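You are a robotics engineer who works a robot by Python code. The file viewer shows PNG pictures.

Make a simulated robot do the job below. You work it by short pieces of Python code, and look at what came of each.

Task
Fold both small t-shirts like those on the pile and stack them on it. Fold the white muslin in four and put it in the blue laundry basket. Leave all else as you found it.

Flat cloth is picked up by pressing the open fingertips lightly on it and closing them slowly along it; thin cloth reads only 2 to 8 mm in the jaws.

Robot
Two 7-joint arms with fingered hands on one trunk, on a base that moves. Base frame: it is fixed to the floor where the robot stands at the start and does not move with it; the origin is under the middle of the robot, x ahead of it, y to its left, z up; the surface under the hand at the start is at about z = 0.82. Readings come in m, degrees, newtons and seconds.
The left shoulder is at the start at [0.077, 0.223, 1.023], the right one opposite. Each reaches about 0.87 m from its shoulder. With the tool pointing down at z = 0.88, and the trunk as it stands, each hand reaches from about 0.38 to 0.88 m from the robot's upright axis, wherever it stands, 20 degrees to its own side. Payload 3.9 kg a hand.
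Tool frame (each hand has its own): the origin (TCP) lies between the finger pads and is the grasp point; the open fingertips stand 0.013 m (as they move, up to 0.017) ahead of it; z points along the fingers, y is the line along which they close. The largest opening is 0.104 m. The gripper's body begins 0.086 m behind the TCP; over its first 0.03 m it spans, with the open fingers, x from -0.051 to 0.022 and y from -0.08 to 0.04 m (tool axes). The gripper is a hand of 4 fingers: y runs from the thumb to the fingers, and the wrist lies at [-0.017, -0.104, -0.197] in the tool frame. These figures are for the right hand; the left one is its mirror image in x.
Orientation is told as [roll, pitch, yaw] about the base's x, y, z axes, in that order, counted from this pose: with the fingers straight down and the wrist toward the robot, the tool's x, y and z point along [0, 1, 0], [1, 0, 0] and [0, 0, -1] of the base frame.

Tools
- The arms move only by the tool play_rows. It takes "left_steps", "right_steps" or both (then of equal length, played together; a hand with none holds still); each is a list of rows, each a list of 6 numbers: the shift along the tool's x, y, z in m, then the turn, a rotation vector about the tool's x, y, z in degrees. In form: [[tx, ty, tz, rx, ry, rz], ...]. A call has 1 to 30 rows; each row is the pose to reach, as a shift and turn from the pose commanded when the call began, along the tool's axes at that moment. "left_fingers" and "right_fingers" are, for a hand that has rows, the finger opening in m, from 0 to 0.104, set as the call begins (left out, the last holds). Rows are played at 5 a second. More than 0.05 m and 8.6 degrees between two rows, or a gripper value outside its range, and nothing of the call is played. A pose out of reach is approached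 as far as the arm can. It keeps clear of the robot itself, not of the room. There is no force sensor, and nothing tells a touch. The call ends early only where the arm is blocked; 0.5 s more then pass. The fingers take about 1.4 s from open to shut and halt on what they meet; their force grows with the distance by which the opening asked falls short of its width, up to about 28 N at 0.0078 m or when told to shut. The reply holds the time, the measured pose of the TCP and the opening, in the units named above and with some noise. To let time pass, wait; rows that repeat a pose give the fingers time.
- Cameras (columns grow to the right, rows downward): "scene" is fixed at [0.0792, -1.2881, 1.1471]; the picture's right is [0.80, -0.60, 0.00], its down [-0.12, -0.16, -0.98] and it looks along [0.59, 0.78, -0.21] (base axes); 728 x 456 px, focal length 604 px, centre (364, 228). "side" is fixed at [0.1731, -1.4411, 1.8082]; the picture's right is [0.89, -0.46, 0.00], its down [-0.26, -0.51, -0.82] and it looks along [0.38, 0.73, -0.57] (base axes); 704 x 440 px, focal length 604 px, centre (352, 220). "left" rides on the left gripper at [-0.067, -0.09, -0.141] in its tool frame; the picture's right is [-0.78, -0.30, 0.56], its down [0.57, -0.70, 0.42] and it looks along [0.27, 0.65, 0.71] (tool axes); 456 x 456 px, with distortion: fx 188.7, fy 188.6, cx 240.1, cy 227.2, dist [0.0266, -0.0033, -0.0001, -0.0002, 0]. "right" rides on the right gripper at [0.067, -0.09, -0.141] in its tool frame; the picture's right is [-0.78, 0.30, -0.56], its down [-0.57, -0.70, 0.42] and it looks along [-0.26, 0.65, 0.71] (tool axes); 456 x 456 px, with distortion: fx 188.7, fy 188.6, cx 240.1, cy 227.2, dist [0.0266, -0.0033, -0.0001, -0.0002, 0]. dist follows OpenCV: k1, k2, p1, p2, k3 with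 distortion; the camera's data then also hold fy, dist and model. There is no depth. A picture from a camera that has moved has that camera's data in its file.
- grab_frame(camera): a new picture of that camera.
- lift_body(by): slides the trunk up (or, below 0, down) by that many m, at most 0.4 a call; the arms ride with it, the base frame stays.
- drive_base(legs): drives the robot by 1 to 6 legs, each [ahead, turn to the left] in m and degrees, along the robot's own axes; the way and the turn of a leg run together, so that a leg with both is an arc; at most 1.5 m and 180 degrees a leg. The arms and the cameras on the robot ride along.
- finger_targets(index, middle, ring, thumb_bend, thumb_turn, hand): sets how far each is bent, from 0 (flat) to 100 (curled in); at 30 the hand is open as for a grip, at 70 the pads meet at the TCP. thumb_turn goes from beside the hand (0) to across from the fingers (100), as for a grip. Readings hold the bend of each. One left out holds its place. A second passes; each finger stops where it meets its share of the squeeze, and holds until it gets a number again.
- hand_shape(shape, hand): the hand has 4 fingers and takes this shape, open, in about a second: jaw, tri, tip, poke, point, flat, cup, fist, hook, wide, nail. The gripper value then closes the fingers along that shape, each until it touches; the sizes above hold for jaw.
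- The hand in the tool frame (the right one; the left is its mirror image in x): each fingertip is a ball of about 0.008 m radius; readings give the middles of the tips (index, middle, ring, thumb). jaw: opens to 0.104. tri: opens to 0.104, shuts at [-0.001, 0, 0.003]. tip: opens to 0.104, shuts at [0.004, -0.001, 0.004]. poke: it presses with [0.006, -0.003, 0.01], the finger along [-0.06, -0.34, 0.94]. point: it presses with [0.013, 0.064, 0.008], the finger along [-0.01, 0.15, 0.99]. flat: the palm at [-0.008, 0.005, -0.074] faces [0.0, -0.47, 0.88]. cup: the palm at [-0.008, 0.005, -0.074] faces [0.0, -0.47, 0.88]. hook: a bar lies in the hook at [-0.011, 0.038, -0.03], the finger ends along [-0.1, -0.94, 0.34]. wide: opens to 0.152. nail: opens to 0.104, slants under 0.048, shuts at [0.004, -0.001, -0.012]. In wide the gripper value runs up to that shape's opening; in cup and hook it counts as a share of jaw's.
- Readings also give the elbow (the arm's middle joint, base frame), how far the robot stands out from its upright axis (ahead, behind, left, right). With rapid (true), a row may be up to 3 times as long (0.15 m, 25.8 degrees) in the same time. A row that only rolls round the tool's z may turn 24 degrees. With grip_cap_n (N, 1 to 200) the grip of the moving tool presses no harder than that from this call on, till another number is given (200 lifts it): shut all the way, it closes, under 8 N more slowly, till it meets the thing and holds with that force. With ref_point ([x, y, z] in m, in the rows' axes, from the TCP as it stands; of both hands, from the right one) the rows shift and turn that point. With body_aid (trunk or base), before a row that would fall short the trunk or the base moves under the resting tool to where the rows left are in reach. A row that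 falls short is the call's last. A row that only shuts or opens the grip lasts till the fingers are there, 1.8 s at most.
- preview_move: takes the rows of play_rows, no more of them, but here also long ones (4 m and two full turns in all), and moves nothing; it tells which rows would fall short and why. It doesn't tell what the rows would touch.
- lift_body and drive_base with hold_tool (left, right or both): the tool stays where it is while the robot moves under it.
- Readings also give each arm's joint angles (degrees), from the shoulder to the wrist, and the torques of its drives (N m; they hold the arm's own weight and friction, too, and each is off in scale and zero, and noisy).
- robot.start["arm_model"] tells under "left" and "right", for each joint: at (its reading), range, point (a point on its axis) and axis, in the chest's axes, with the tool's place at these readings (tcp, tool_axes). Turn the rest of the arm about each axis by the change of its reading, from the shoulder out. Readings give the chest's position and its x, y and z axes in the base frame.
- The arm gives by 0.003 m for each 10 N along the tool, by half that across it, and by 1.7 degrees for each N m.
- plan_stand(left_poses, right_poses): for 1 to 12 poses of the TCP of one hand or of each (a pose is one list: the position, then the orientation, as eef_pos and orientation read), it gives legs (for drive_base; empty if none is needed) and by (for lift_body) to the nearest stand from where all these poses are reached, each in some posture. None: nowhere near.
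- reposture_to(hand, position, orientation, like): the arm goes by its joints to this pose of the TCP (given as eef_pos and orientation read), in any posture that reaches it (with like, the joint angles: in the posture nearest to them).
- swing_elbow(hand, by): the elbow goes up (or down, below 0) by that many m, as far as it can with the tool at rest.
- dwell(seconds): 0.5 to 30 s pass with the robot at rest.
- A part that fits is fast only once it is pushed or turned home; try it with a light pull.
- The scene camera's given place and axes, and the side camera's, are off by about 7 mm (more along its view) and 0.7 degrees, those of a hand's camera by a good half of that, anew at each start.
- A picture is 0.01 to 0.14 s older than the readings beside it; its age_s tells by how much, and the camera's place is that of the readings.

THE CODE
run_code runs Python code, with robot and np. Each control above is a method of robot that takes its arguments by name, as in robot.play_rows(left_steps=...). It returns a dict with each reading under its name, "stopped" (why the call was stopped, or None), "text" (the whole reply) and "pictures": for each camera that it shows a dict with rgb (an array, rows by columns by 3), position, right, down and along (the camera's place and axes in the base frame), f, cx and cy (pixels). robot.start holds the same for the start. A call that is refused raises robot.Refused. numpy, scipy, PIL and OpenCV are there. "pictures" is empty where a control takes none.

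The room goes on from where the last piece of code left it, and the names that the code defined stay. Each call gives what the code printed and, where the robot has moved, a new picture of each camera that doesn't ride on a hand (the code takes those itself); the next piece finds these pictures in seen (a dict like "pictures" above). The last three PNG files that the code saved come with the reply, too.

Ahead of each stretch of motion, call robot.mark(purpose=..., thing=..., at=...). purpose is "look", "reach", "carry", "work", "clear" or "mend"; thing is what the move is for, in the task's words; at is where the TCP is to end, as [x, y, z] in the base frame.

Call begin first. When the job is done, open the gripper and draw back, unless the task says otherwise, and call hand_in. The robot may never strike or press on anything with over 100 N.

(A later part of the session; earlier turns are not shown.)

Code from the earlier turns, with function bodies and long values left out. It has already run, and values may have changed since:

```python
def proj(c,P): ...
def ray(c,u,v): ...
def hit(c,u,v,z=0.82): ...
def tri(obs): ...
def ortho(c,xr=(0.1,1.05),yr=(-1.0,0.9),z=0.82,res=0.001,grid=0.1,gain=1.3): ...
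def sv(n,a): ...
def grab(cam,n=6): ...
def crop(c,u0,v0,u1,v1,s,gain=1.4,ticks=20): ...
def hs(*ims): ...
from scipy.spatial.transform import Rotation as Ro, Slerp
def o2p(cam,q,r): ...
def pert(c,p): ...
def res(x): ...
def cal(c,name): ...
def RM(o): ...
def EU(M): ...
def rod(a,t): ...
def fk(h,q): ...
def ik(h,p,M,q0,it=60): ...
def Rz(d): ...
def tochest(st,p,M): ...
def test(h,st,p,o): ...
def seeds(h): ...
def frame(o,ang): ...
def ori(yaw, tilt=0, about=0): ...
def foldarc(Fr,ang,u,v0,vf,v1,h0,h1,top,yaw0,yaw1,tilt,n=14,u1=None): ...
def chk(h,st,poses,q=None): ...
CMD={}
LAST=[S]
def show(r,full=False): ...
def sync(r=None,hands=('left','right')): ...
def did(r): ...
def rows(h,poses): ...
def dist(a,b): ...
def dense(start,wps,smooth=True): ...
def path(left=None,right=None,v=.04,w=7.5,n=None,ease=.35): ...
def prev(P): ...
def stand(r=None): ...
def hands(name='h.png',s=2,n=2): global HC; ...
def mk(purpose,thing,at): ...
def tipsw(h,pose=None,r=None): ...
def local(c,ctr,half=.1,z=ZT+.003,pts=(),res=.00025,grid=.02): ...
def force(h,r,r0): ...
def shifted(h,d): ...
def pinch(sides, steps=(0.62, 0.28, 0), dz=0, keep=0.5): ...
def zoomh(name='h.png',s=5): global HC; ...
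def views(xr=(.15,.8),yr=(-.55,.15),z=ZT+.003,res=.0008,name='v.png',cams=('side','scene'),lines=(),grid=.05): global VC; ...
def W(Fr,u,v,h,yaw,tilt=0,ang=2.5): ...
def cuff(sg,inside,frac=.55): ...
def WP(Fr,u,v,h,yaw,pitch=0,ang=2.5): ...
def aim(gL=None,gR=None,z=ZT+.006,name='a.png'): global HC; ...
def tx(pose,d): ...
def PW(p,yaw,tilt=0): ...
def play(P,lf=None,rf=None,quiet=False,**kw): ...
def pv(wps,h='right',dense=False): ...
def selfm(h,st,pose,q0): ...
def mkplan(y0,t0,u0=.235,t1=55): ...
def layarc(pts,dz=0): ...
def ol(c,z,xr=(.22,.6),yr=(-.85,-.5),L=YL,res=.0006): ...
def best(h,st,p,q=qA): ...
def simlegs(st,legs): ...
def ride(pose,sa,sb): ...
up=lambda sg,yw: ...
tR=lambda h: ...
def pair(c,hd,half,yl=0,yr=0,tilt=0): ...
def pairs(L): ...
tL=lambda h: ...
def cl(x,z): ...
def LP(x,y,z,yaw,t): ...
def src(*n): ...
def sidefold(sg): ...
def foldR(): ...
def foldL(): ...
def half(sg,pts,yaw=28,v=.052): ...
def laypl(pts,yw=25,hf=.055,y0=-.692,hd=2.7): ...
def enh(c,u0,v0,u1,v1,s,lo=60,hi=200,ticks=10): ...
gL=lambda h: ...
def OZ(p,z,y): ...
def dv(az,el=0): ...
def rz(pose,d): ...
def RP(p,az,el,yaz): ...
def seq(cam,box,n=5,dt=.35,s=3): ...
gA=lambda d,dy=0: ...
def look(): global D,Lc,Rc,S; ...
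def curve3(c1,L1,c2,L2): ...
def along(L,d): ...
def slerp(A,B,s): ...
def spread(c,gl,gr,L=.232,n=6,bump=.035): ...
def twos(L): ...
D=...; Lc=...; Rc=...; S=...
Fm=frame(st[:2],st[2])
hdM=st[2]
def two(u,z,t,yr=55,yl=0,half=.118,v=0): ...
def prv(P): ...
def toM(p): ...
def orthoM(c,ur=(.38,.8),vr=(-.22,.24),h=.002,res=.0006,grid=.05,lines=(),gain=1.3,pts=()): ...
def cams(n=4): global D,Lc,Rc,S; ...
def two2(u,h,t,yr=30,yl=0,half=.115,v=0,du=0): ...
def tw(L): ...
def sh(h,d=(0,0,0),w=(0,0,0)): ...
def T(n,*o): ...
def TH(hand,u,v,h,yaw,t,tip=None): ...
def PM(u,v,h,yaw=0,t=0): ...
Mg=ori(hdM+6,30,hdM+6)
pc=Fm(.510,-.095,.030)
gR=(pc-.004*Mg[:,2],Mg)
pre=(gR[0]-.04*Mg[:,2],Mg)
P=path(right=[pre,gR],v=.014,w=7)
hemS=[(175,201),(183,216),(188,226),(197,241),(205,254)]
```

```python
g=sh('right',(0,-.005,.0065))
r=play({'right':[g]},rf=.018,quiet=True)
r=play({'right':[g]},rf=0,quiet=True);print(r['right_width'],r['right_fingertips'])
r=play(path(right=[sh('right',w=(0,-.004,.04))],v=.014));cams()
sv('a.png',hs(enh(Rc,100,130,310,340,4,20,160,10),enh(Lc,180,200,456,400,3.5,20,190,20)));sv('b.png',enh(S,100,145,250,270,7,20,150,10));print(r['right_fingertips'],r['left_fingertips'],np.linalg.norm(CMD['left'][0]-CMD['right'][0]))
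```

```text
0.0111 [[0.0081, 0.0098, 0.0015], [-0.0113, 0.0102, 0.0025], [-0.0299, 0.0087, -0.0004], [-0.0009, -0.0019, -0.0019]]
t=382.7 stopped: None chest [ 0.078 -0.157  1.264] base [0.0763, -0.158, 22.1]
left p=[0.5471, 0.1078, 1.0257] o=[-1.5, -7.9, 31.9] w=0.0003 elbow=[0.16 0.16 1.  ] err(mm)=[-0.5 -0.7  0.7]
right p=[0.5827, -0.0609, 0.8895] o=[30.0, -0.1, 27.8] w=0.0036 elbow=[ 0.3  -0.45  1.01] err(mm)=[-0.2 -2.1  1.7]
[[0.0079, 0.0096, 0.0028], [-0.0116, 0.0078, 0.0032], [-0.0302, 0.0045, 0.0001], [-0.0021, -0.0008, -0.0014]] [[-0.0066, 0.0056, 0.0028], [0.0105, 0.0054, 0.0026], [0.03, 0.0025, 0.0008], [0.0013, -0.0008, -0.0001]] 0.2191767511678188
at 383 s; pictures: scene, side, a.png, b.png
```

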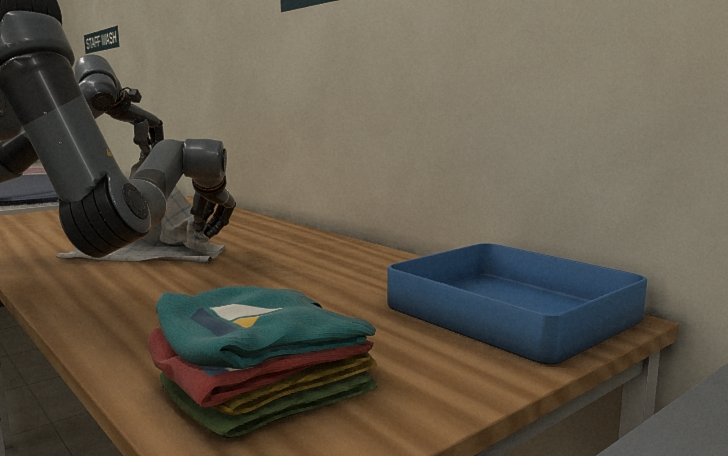

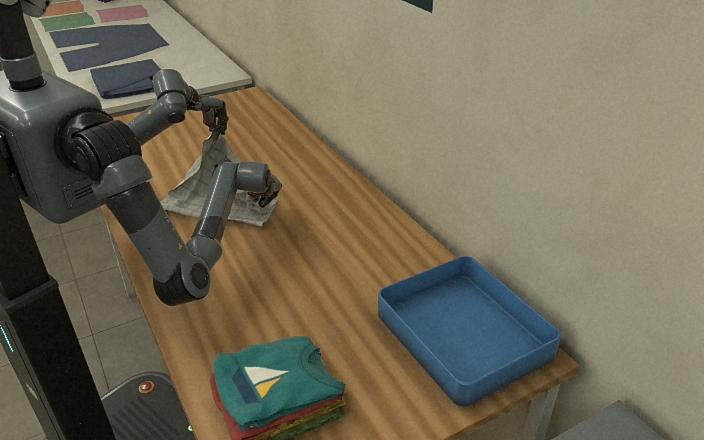

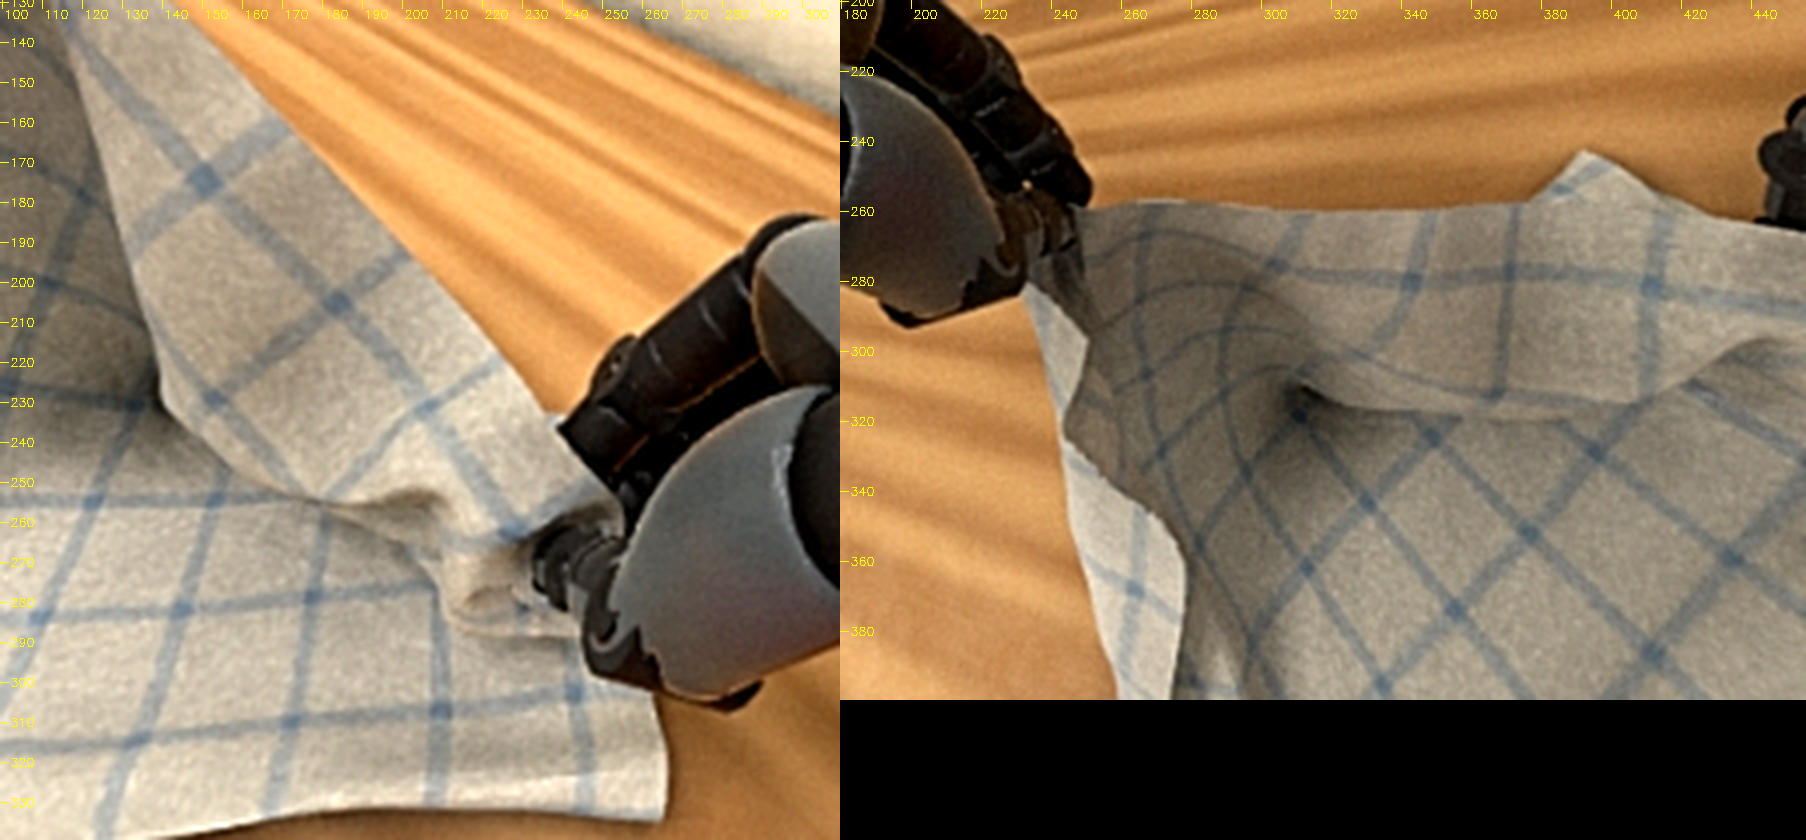

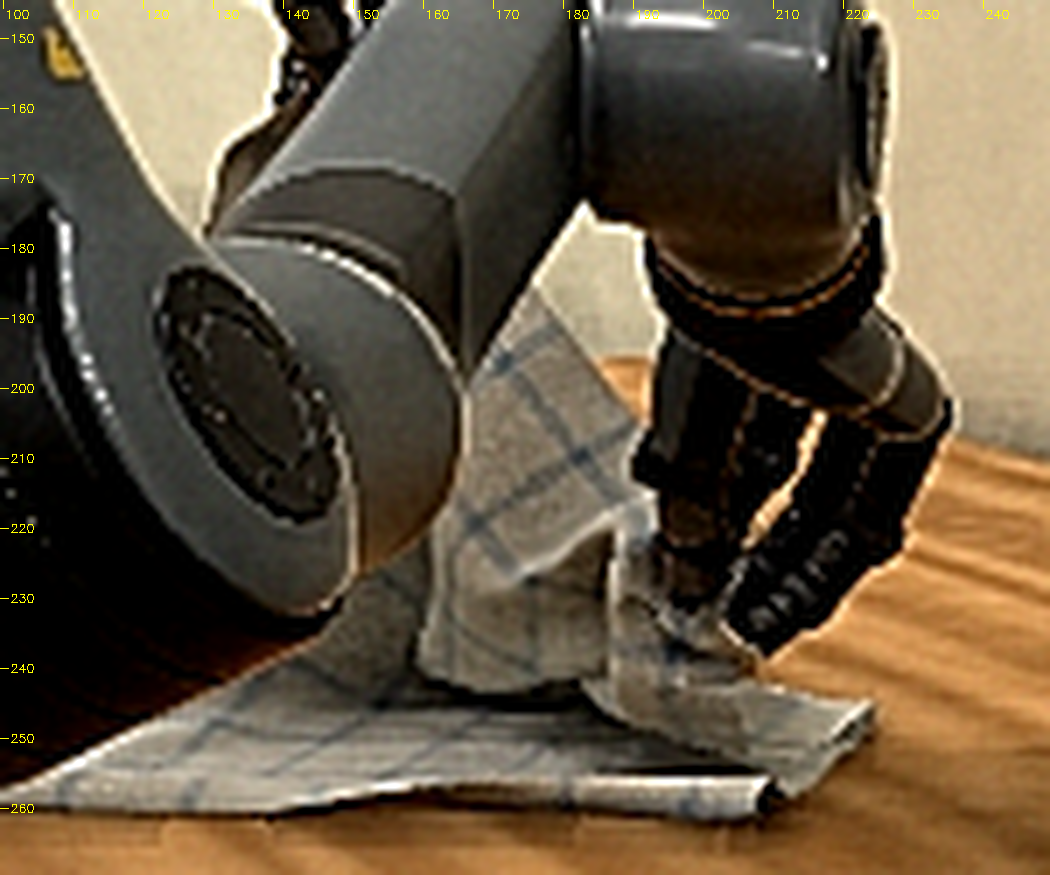

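```python
def PR(u,v,h,yaw=0,t=0,roll=0): return (Fm(u,v,h),Ro.from_rotvec(np.radians(roll)*dv(hdM)).as_matrix()@ori(hdM+yaw,t,hdM+90))
print(toM(CMD['left'][0]),toM(CMD['right'][0]))
for uf,t in((.765,-14),(.75,-14),(.735,-10)):
    L=[PR(.585,.098,.21,6,-8,0),PR(.665,.115,.17,2,-10,0),PR(uf,.117,.085,0,t,0)]
    R=[PR(.57,-.116,.15,6,-4,15),PR(.665,-.117,.165,3,-8,3),PR(uf,-.117,.085,0,t,-3)]
    P=path(left=L,right=R,v=.022,w=6);print(max(np.linalg.norm(a[0]-b[0]) for a,b in zip(P['left'],P['right'])))
    if prv(P):
        mk('mend','open white muslin out flat again',R[-1][0])
        r=play(P);cams();hands()
        sv('a.png',hs(orthoM(D,(.38,.82)),orthoM(S,(.38,.82))));sv('b.png',enh(S,80,180,310,275,7,20,150,10));print(r['right_fingertips'],r['left_fingertips'])
        break
```

```text
[0.535 0.07  0.205] [ 0.505 -0.098  0.068]
0.23617640977686596
16 ['every row is in reach']
t=386.9 stopped: None chest [ 0.078 -0.157  1.264] base [0.0763, -0.158, 22.1]
left p=[0.7426, 0.2369, 0.906] o=[-0.1, -13.7, 22.2] w=0.0001 elbow=[0.25 0.18 1.06] err(mm)=[-0.6 -1.5  1. ]
right p=[0.8305, 0.0194, 0.9068] o=[-3.5, -13.9, 22.9] w=0.0016 elbow=[ 0.45 -0.29  1.08] err(mm)=[-0.5 -2.1  1.8]
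[[0.0077, 0.0086, 0.0041], [-0.0106, 0.0075, 0.0039], [-0.0301, 0.0017, 0.0001], [-0.0021, 0.0, -0.0004]] [[-0.0069, 0.0047, 0.0029], [0.0105, 0.0054, 0.0026], [0.03, 0.0025, 0.0008], [0.0018, -0.0014, 0.0001]]
at 387 s; pictures: scene, side, h.png, a.png, b.png
```

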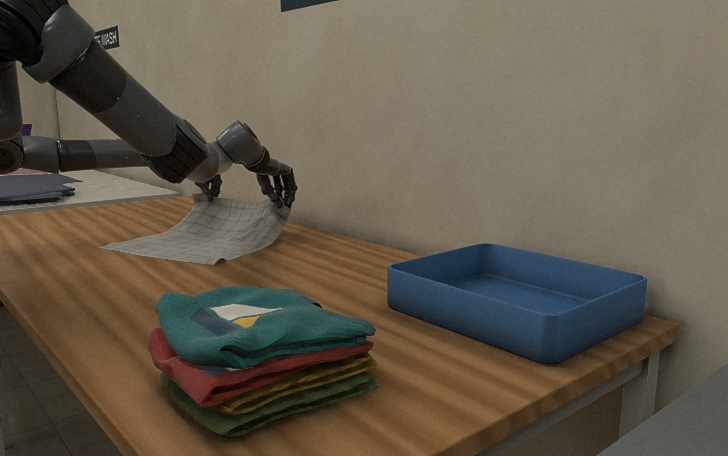

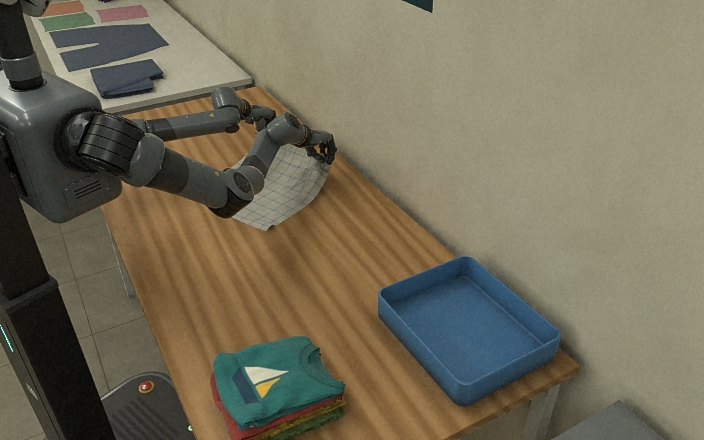

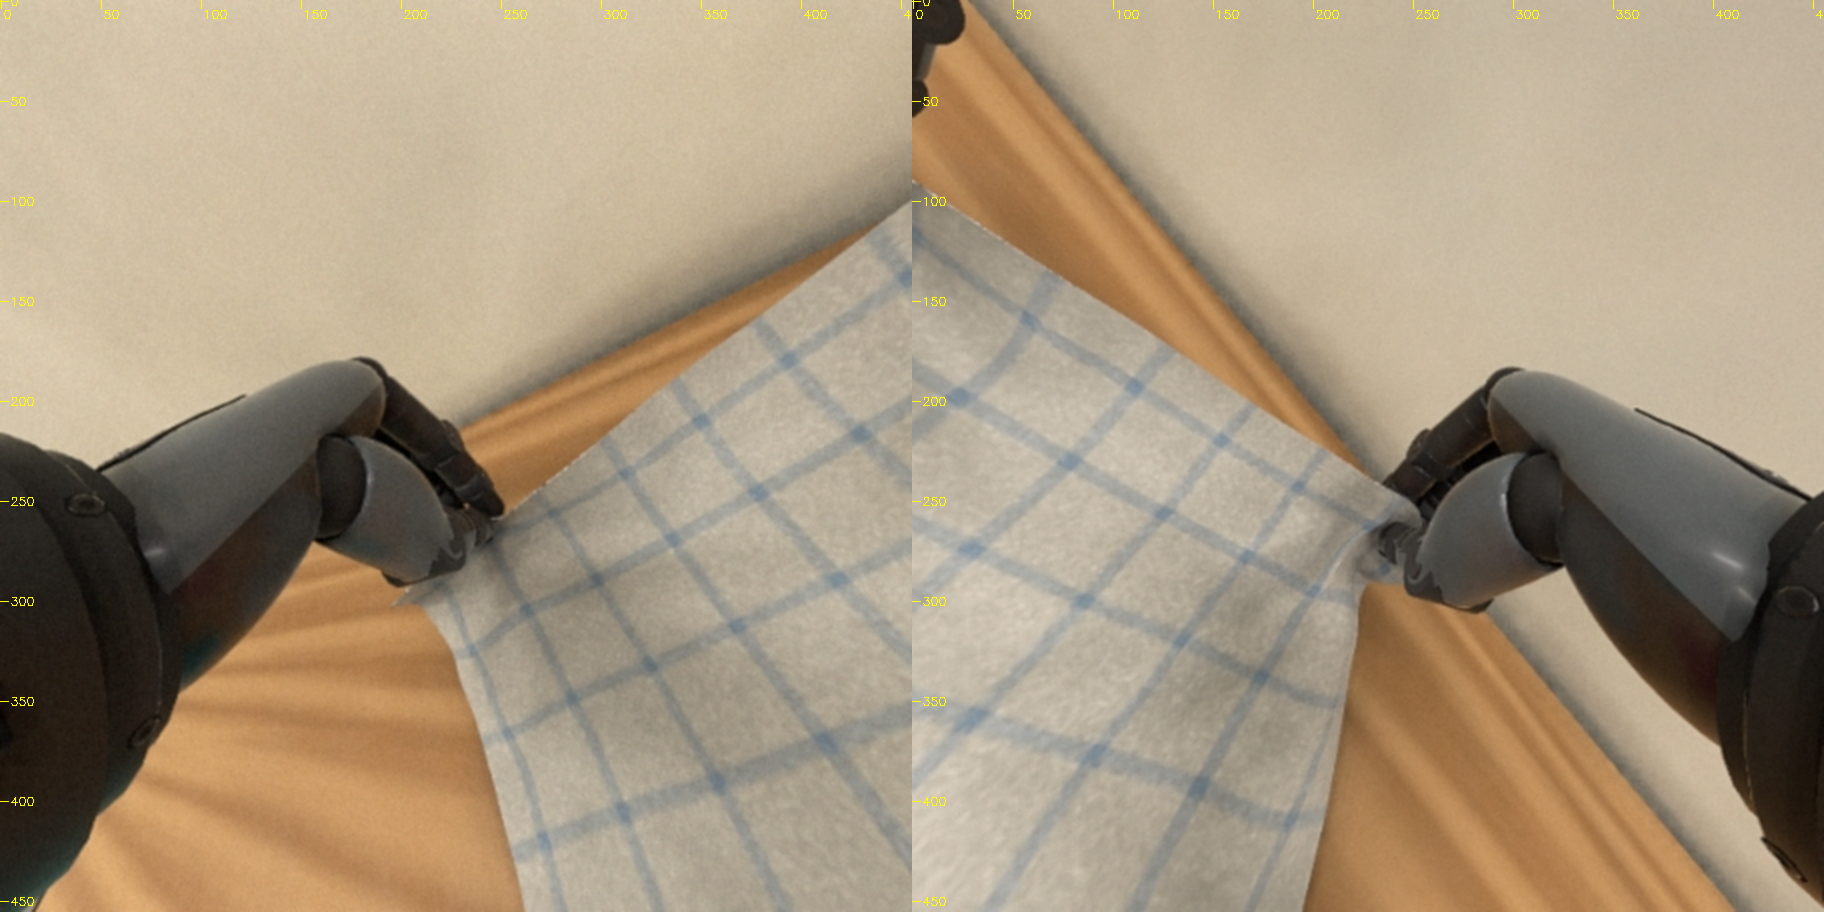

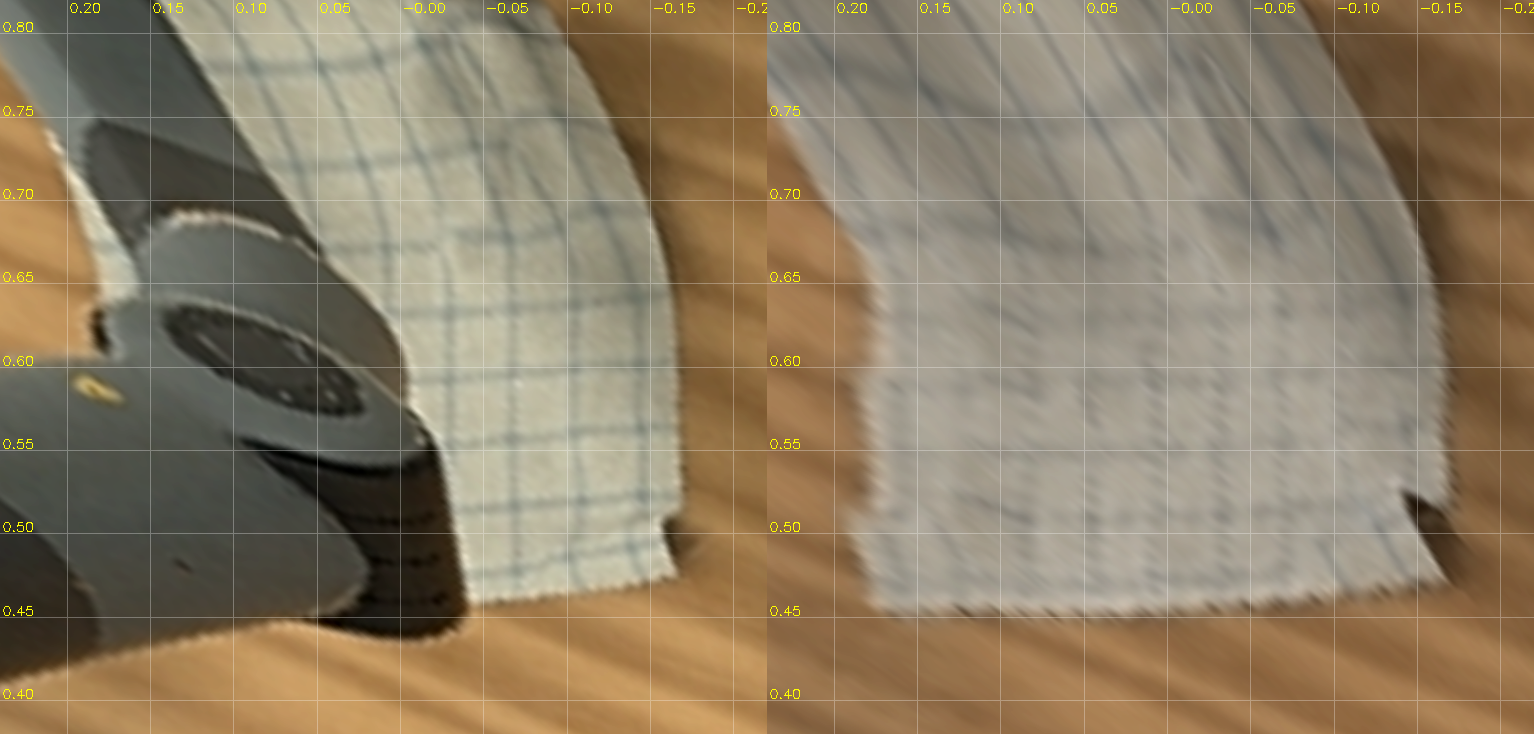

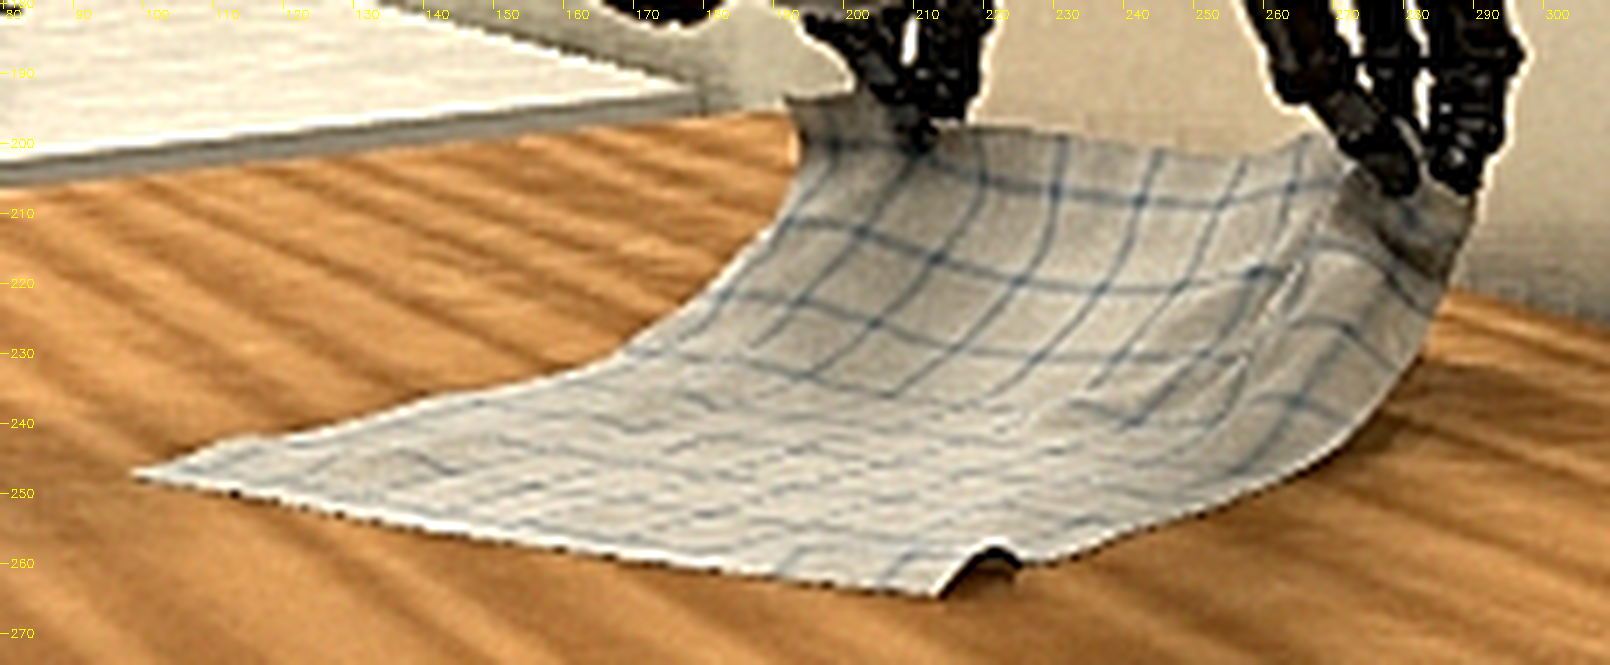

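```python
def both(u,h,t,du=0,yl=0,yr=0,hl=.117,hr=.117): return PR(u,hl,h,yl,t),PR(u+du,-hr,h,yr,t)
def bs(L): x=[both(*a) for a in L];return dict(left=[a for a,b in x],right=[b for a,b in x])
Wp=bs([(.70,.132,-18),(.625,.142,-26,.004),(.55,.10,-33,.009,-2,3),(.495,.052,-38,.014,-3,4)])
P=path(**Wp,v=.022,w=6);E=bs([(.455,.018,-40,.018,-3,4)])
if prv({h:P[h]+E[h] for h in P}):
    mk('work','fold white muslin in half',E['right'][0][0])
    r=play(P);cams();hands()
    sv('a.png',hs(orthoM(Lc,(.40,.66)),orthoM(Rc,(.40,.66))));sv('b.png',hs(enh(S,80,195,280,275,5,20,150,10),enh(D,200,150,320,240,5,20,170,10)));print(r['right_fingertips'],r['left_fingertips'])
```

```text
16 ['every row is in reach']
t=390.4 stopped: None chest [ 0.077 -0.157  1.263] base [0.0763, -0.158, 22.1]
left p=[0.492, 0.1364, 0.8724] o=[2.2, -38.0, 18.2] w=0.0001 elbow=[-0.04  0.11  0.99] err(mm)=[-0.9 -0.7  0.4]
right p=[0.5924, -0.0757, 0.8739] o=[-3.4, -37.8, 27.2] w=0.0010 elbow=[ 0.24 -0.47  1.  ] err(mm)=[-1.3 -1.1  1.9]
[[0.0077, 0.0086, 0.0041], [-0.0106, 0.0075, 0.0039], [-0.0287, 0.0018, -0.001], [-0.0018, -0.0009, -0.001]] [[-0.0069, 0.0047, 0.0029], [0.0105, 0.0054, 0.0026], [0.03, 0.0025, 0.0008], [0.0018, -0.0014, 0.0001]]
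at 391 s; pictures: scene, side, h.png, a.png, b.png
```

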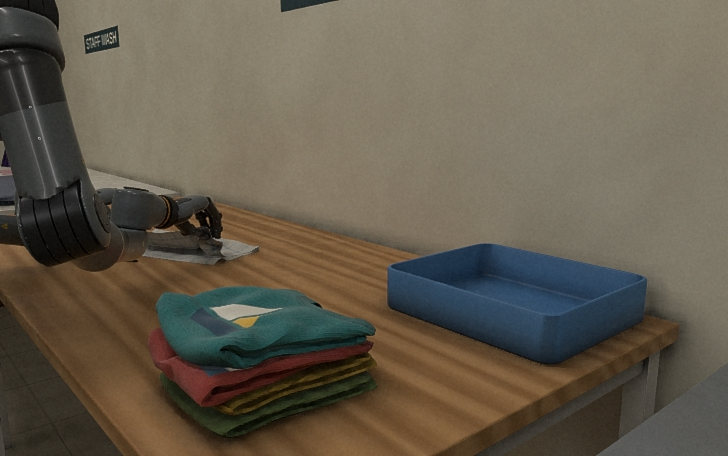

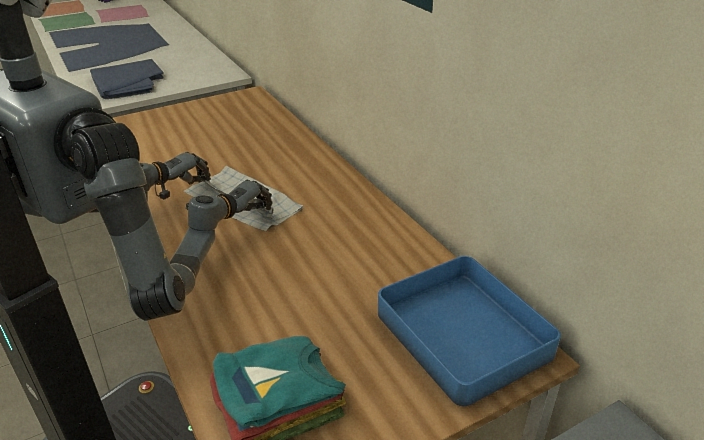

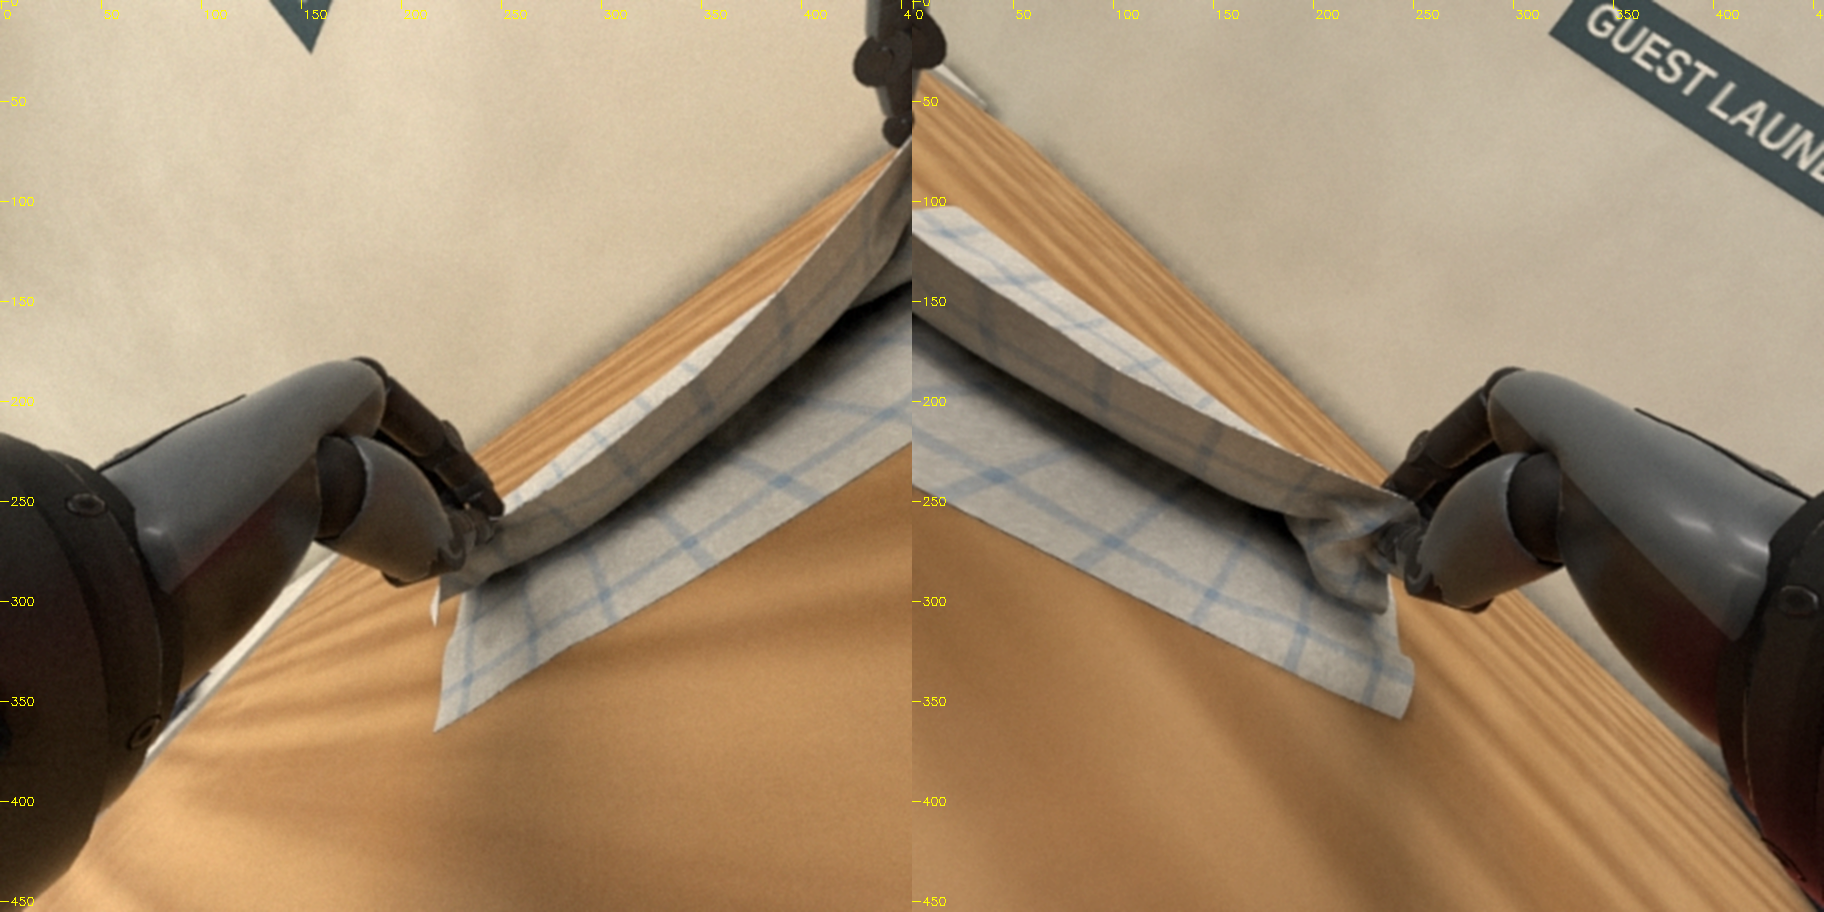

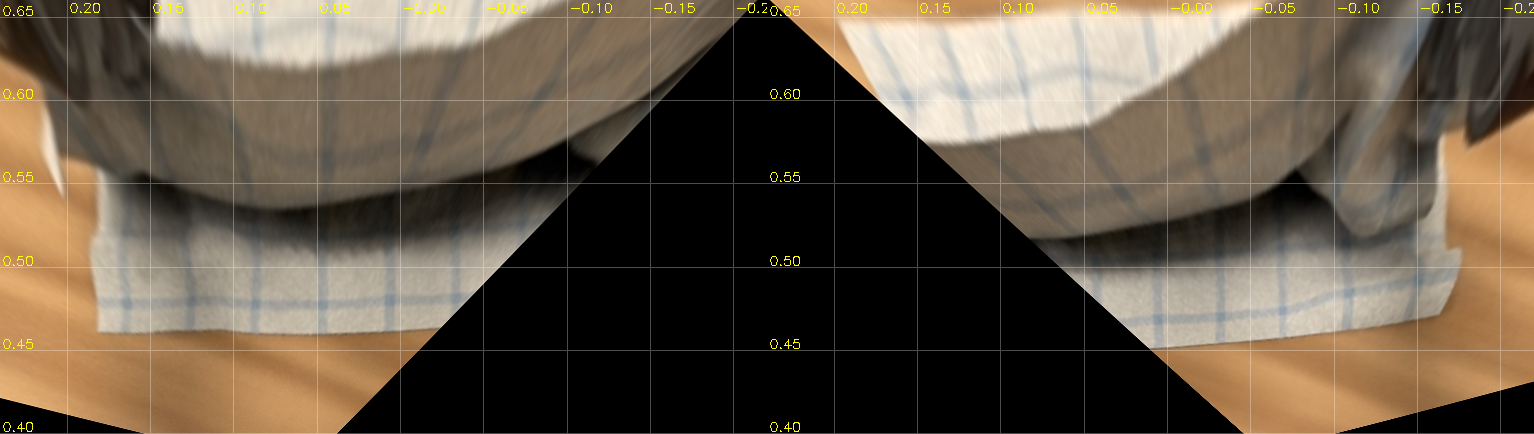

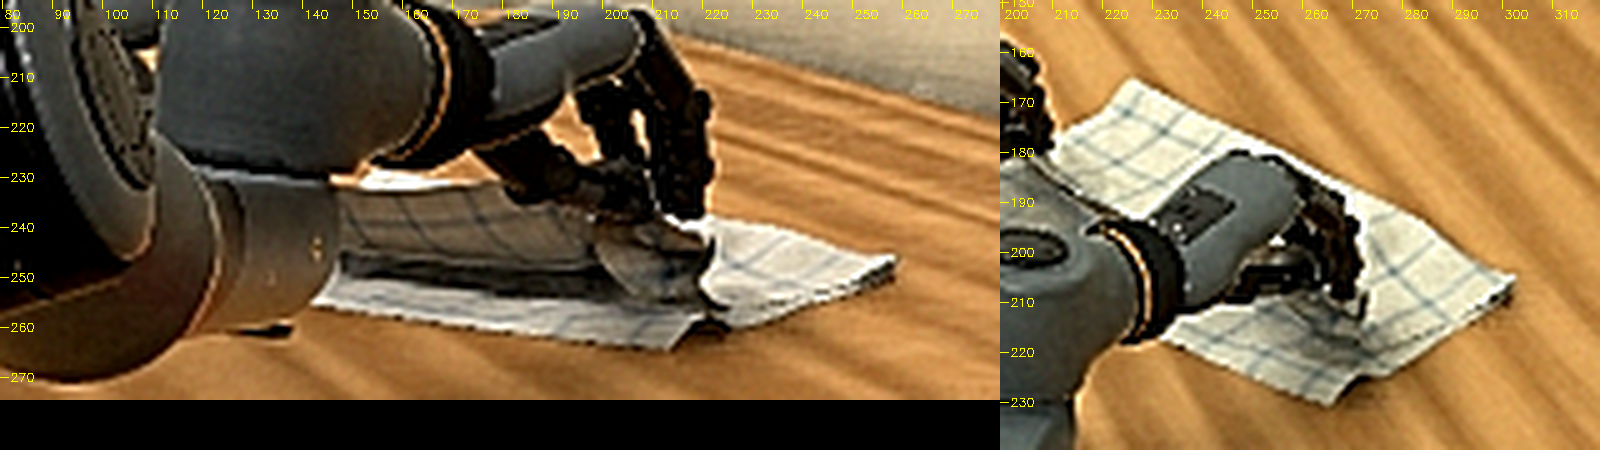

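```python
def jp(h,r=None):
    r=r or LAST[0];q=np.radians(r[h+'_joint angles']);p,M,ps,ax=fk(h,q);st=stand(r);return (ps@Rz(st[2]).T+[st[0],st[1],st[3]]),ax@Rz(st[2]).T
for h in('left','right'):
    ps,ax=jp(h);print(h,LAST[0][h+'_joint angles']);print(ps[3:].round(3),ax[3:].round(2),proj(S,ps[3:]).round())
ps,_=jp('right');d=ray(S,95,271);t=(ps[4]-S['position'])@d;print(S['position']+d*t,S['position']+d*(t-.1))
sv('a.png',hs(enh(S,0,130,280,300,3.5,10,150,20),enh(D,90,130,320,330,3.5,10,170,20)))
T('foldR',(S,258,247),(D,302,206));T('foldL',(D,225.5,165),(Rc,22,103));T('B',(S,213,264),(D,266,230),(Rc,245,358))
```

```text
left [-19.7, 18.5, -32.8, 106.2, -71.9, -28.0, 81.6]
[[-0.044  0.114  0.993]
 [ 0.057  0.102  0.945]
 [ 0.296  0.081  0.963]
 [ 0.346  0.099  0.949]] [[-0.16 -0.98 -0.09]
 [-0.97  0.14  0.18]
 [-0.2  -0.19 -0.96]
 [-0.91 -0.33  0.26]] [[-193.  197.]
 [-114.  219.]
 [  33.  198.]
 [  59.  201.]]
right [-10.5, 29.9, -40.6, 105.8, -65.0, -37.4, 87.0]
[[ 0.242 -0.468  1.004]
 [ 0.296 -0.382  0.954]
 [ 0.414 -0.174  0.966]
 [ 0.462 -0.152  0.951]] [[ 0.88 -0.39  0.26]
 [ 0.45  0.87 -0.21]
 [ 0.24  0.1   0.97]
 [ 0.88  0.4  -0.26]] [[ 67. 222.]
 [ 97. 243.]
 [133. 207.]
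 [156. 211.]]
[ 0.28803351 -0.39025116  0.91531017] [ 0.26580676 -0.48455281  0.94007246]
foldR [ 0.623 -0.163  0.008] [0.4 0.4]
foldL [0.632 0.188 0.008] [2.9 2.9]
B [ 0.476 -0.165  0.002] [1.2 2.2 1.6]
at 391 s; pictures: a.png
```

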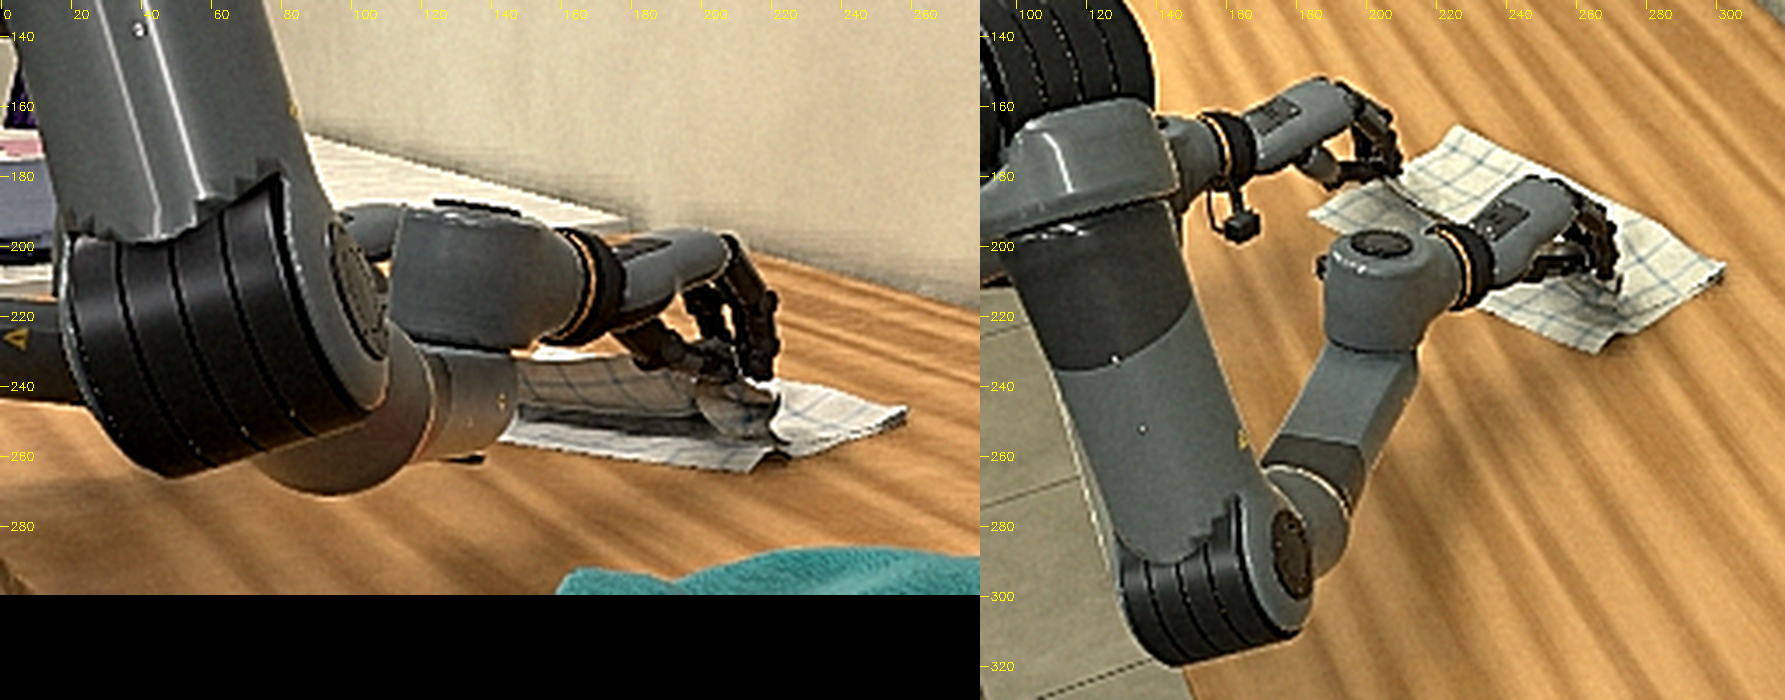

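```python
Wp=bs([(.474,.032,-34,.011,-3,4,.122,.113),(.461,.015,-31,.009,-3,4,.124,.112)])
r=play(path(**Wp,v=.012),quiet=True)
mk('clear','let go of white muslin',Fm(.44,-.112,.08))
P={h:[sh(h,w=(.002,0,.005)),sh(h,w=(.006,0,.012)),sh(h,w=(.006,0,.016))] for h in('left','right')}
r=play(P,lf=.046,rf=.046);cams()
sv('a.png',hs(enh(Lc,160,200,330,380,5,20,190,20),enh(Rc,150,200,320,380,5,20,190,20)));sv('b.png',hs(enh(S,80,195,280,275,5,20,150,10),enh(D,170,150,320,240,5,20,170,10)))
print([[toM(p) for p in tipsw(h)] for h in('left','right')])
```

```text
t=393.5 stopped: None chest [ 0.078 -0.157  1.263] base [0.0763, -0.158, 22.1]
left p=[0.4634, 0.1324, 0.8518] o=[2.0, -30.9, 18.2] w=0.0465 elbow=[-0.06  0.12  1.  ] err(mm)=[-1.  -0.7  0.8]
right p=[0.5604, -0.0841, 0.8532] o=[-2.6, -30.8, 26.8] w=0.0454 elbow=[ 0.23 -0.47  1.01] err(mm)=[-0.8 -1.8  2.2]
[[array([0.494, 0.112, 0.044]), array([0.495, 0.133, 0.046]), array([0.495, 0.154, 0.048]), array([0.44 , 0.126, 0.012])], [array([ 0.503, -0.101,  0.045]), array([ 0.504, -0.122,  0.046]), array([ 0.503, -0.143,  0.05 ]), array([ 0.448, -0.115,  0.014])]]
at 394 s; pictures: scene, side, a.png, b.png
```

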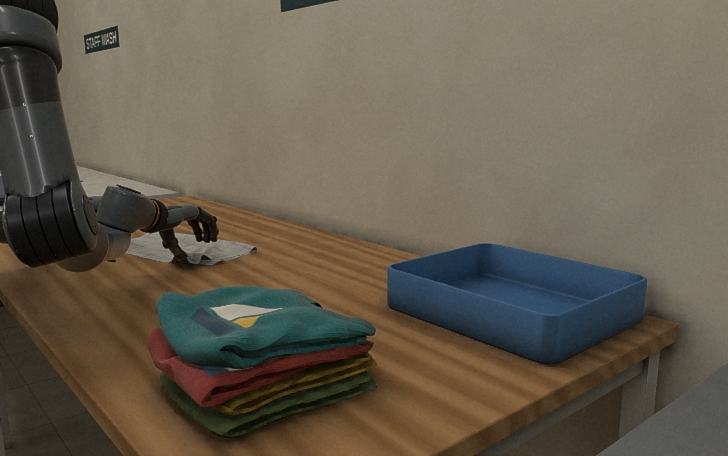

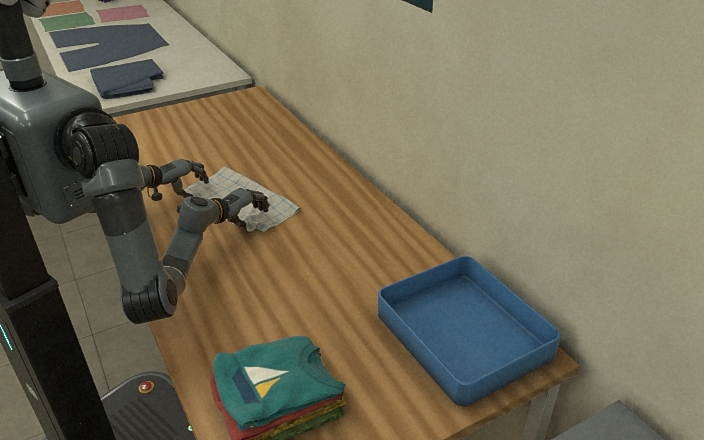

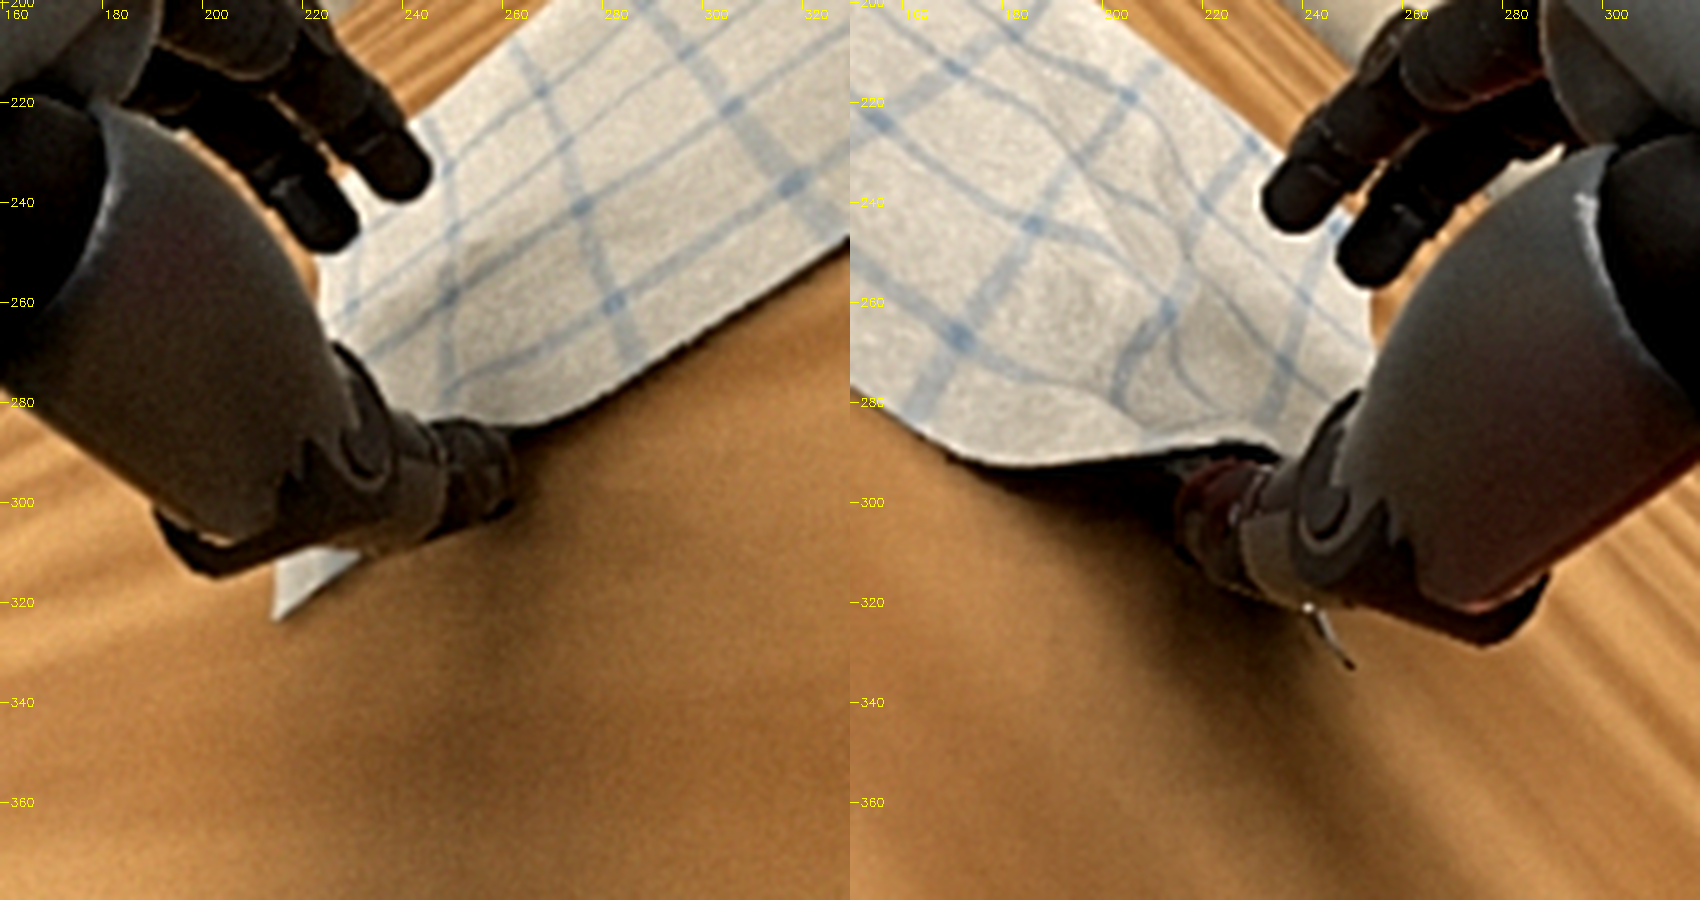

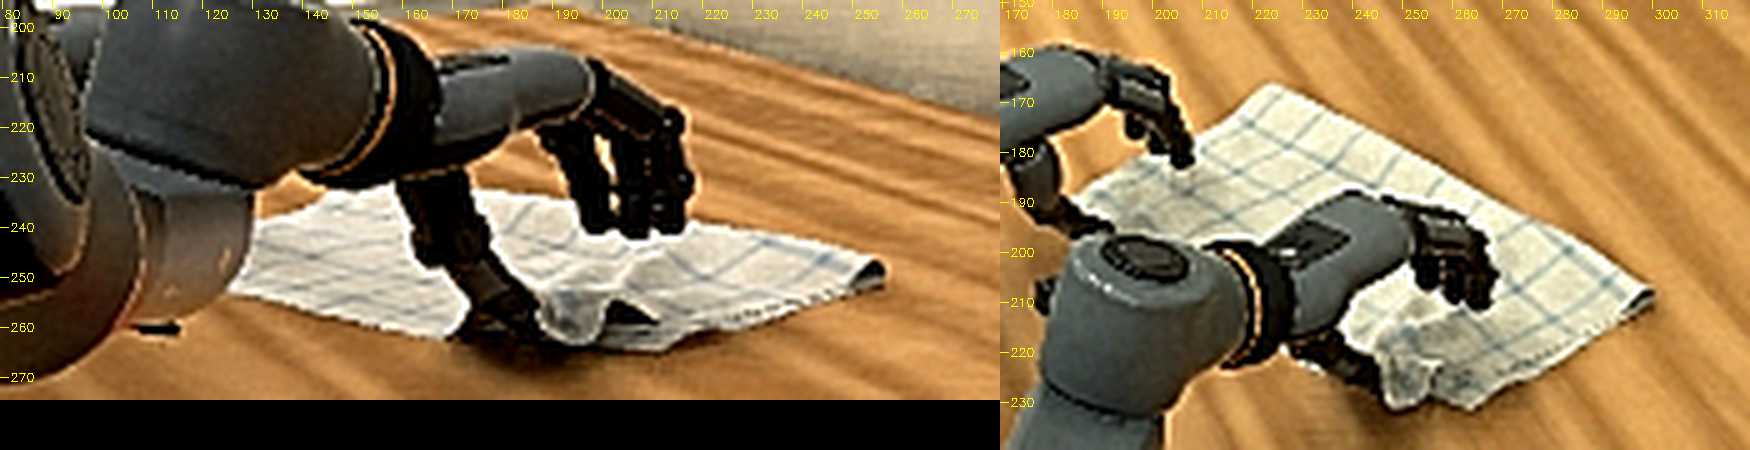

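```python
L=[sh('left',w=(-.016,0,.004)),sh('left',w=(-.024,0,.035)),PR(.47,.10,.10,-30,-14),PR(.52,.05,.11,-70,-3)]
R=[sh('right',w=(-.016,.003,.005)),sh('right',w=(-.026,.003,.035)),PR(.44,-.125,.085,8,-20),PR(.445,-.14,.10,10,-12)]
P=path(left=L,right=R,v=.02,w=7.5)
if prv(P):
    r=play(P,lf=.046,rf=.046);cams(6);hands()
    sv('a.png',hs(orthoM(Lc,(.40,.68),h=.004),orthoM(Rc,(.40,.68),h=.004)));sv('b.png',hs(enh(S,80,215,280,275,5,20,150,10),enh(D,170,150,320,240,5,20,170,10)))
```

```text
13 ['every row is in reach']
t=396.7 stopped: None chest [ 0.078 -0.157  1.264] base [0.0763, -0.158, 22.1]
left p=[0.5403, 0.0833, 0.9313] o=[3.0, -1.1, -48.2] w=0.0469 elbow=[0.15 0.32 1.12] err(mm)=[-0.9 -1.1  1.3]
right p=[0.5427, -0.1214, 0.9222] o=[-2.2, -11.9, 32.3] w=0.0458 elbow=[ 0.28 -0.52  1.04] err(mm)=[-0.3 -1.5  2.2]
at 397 s; pictures: scene, side, h.png, a.png, b.png
```

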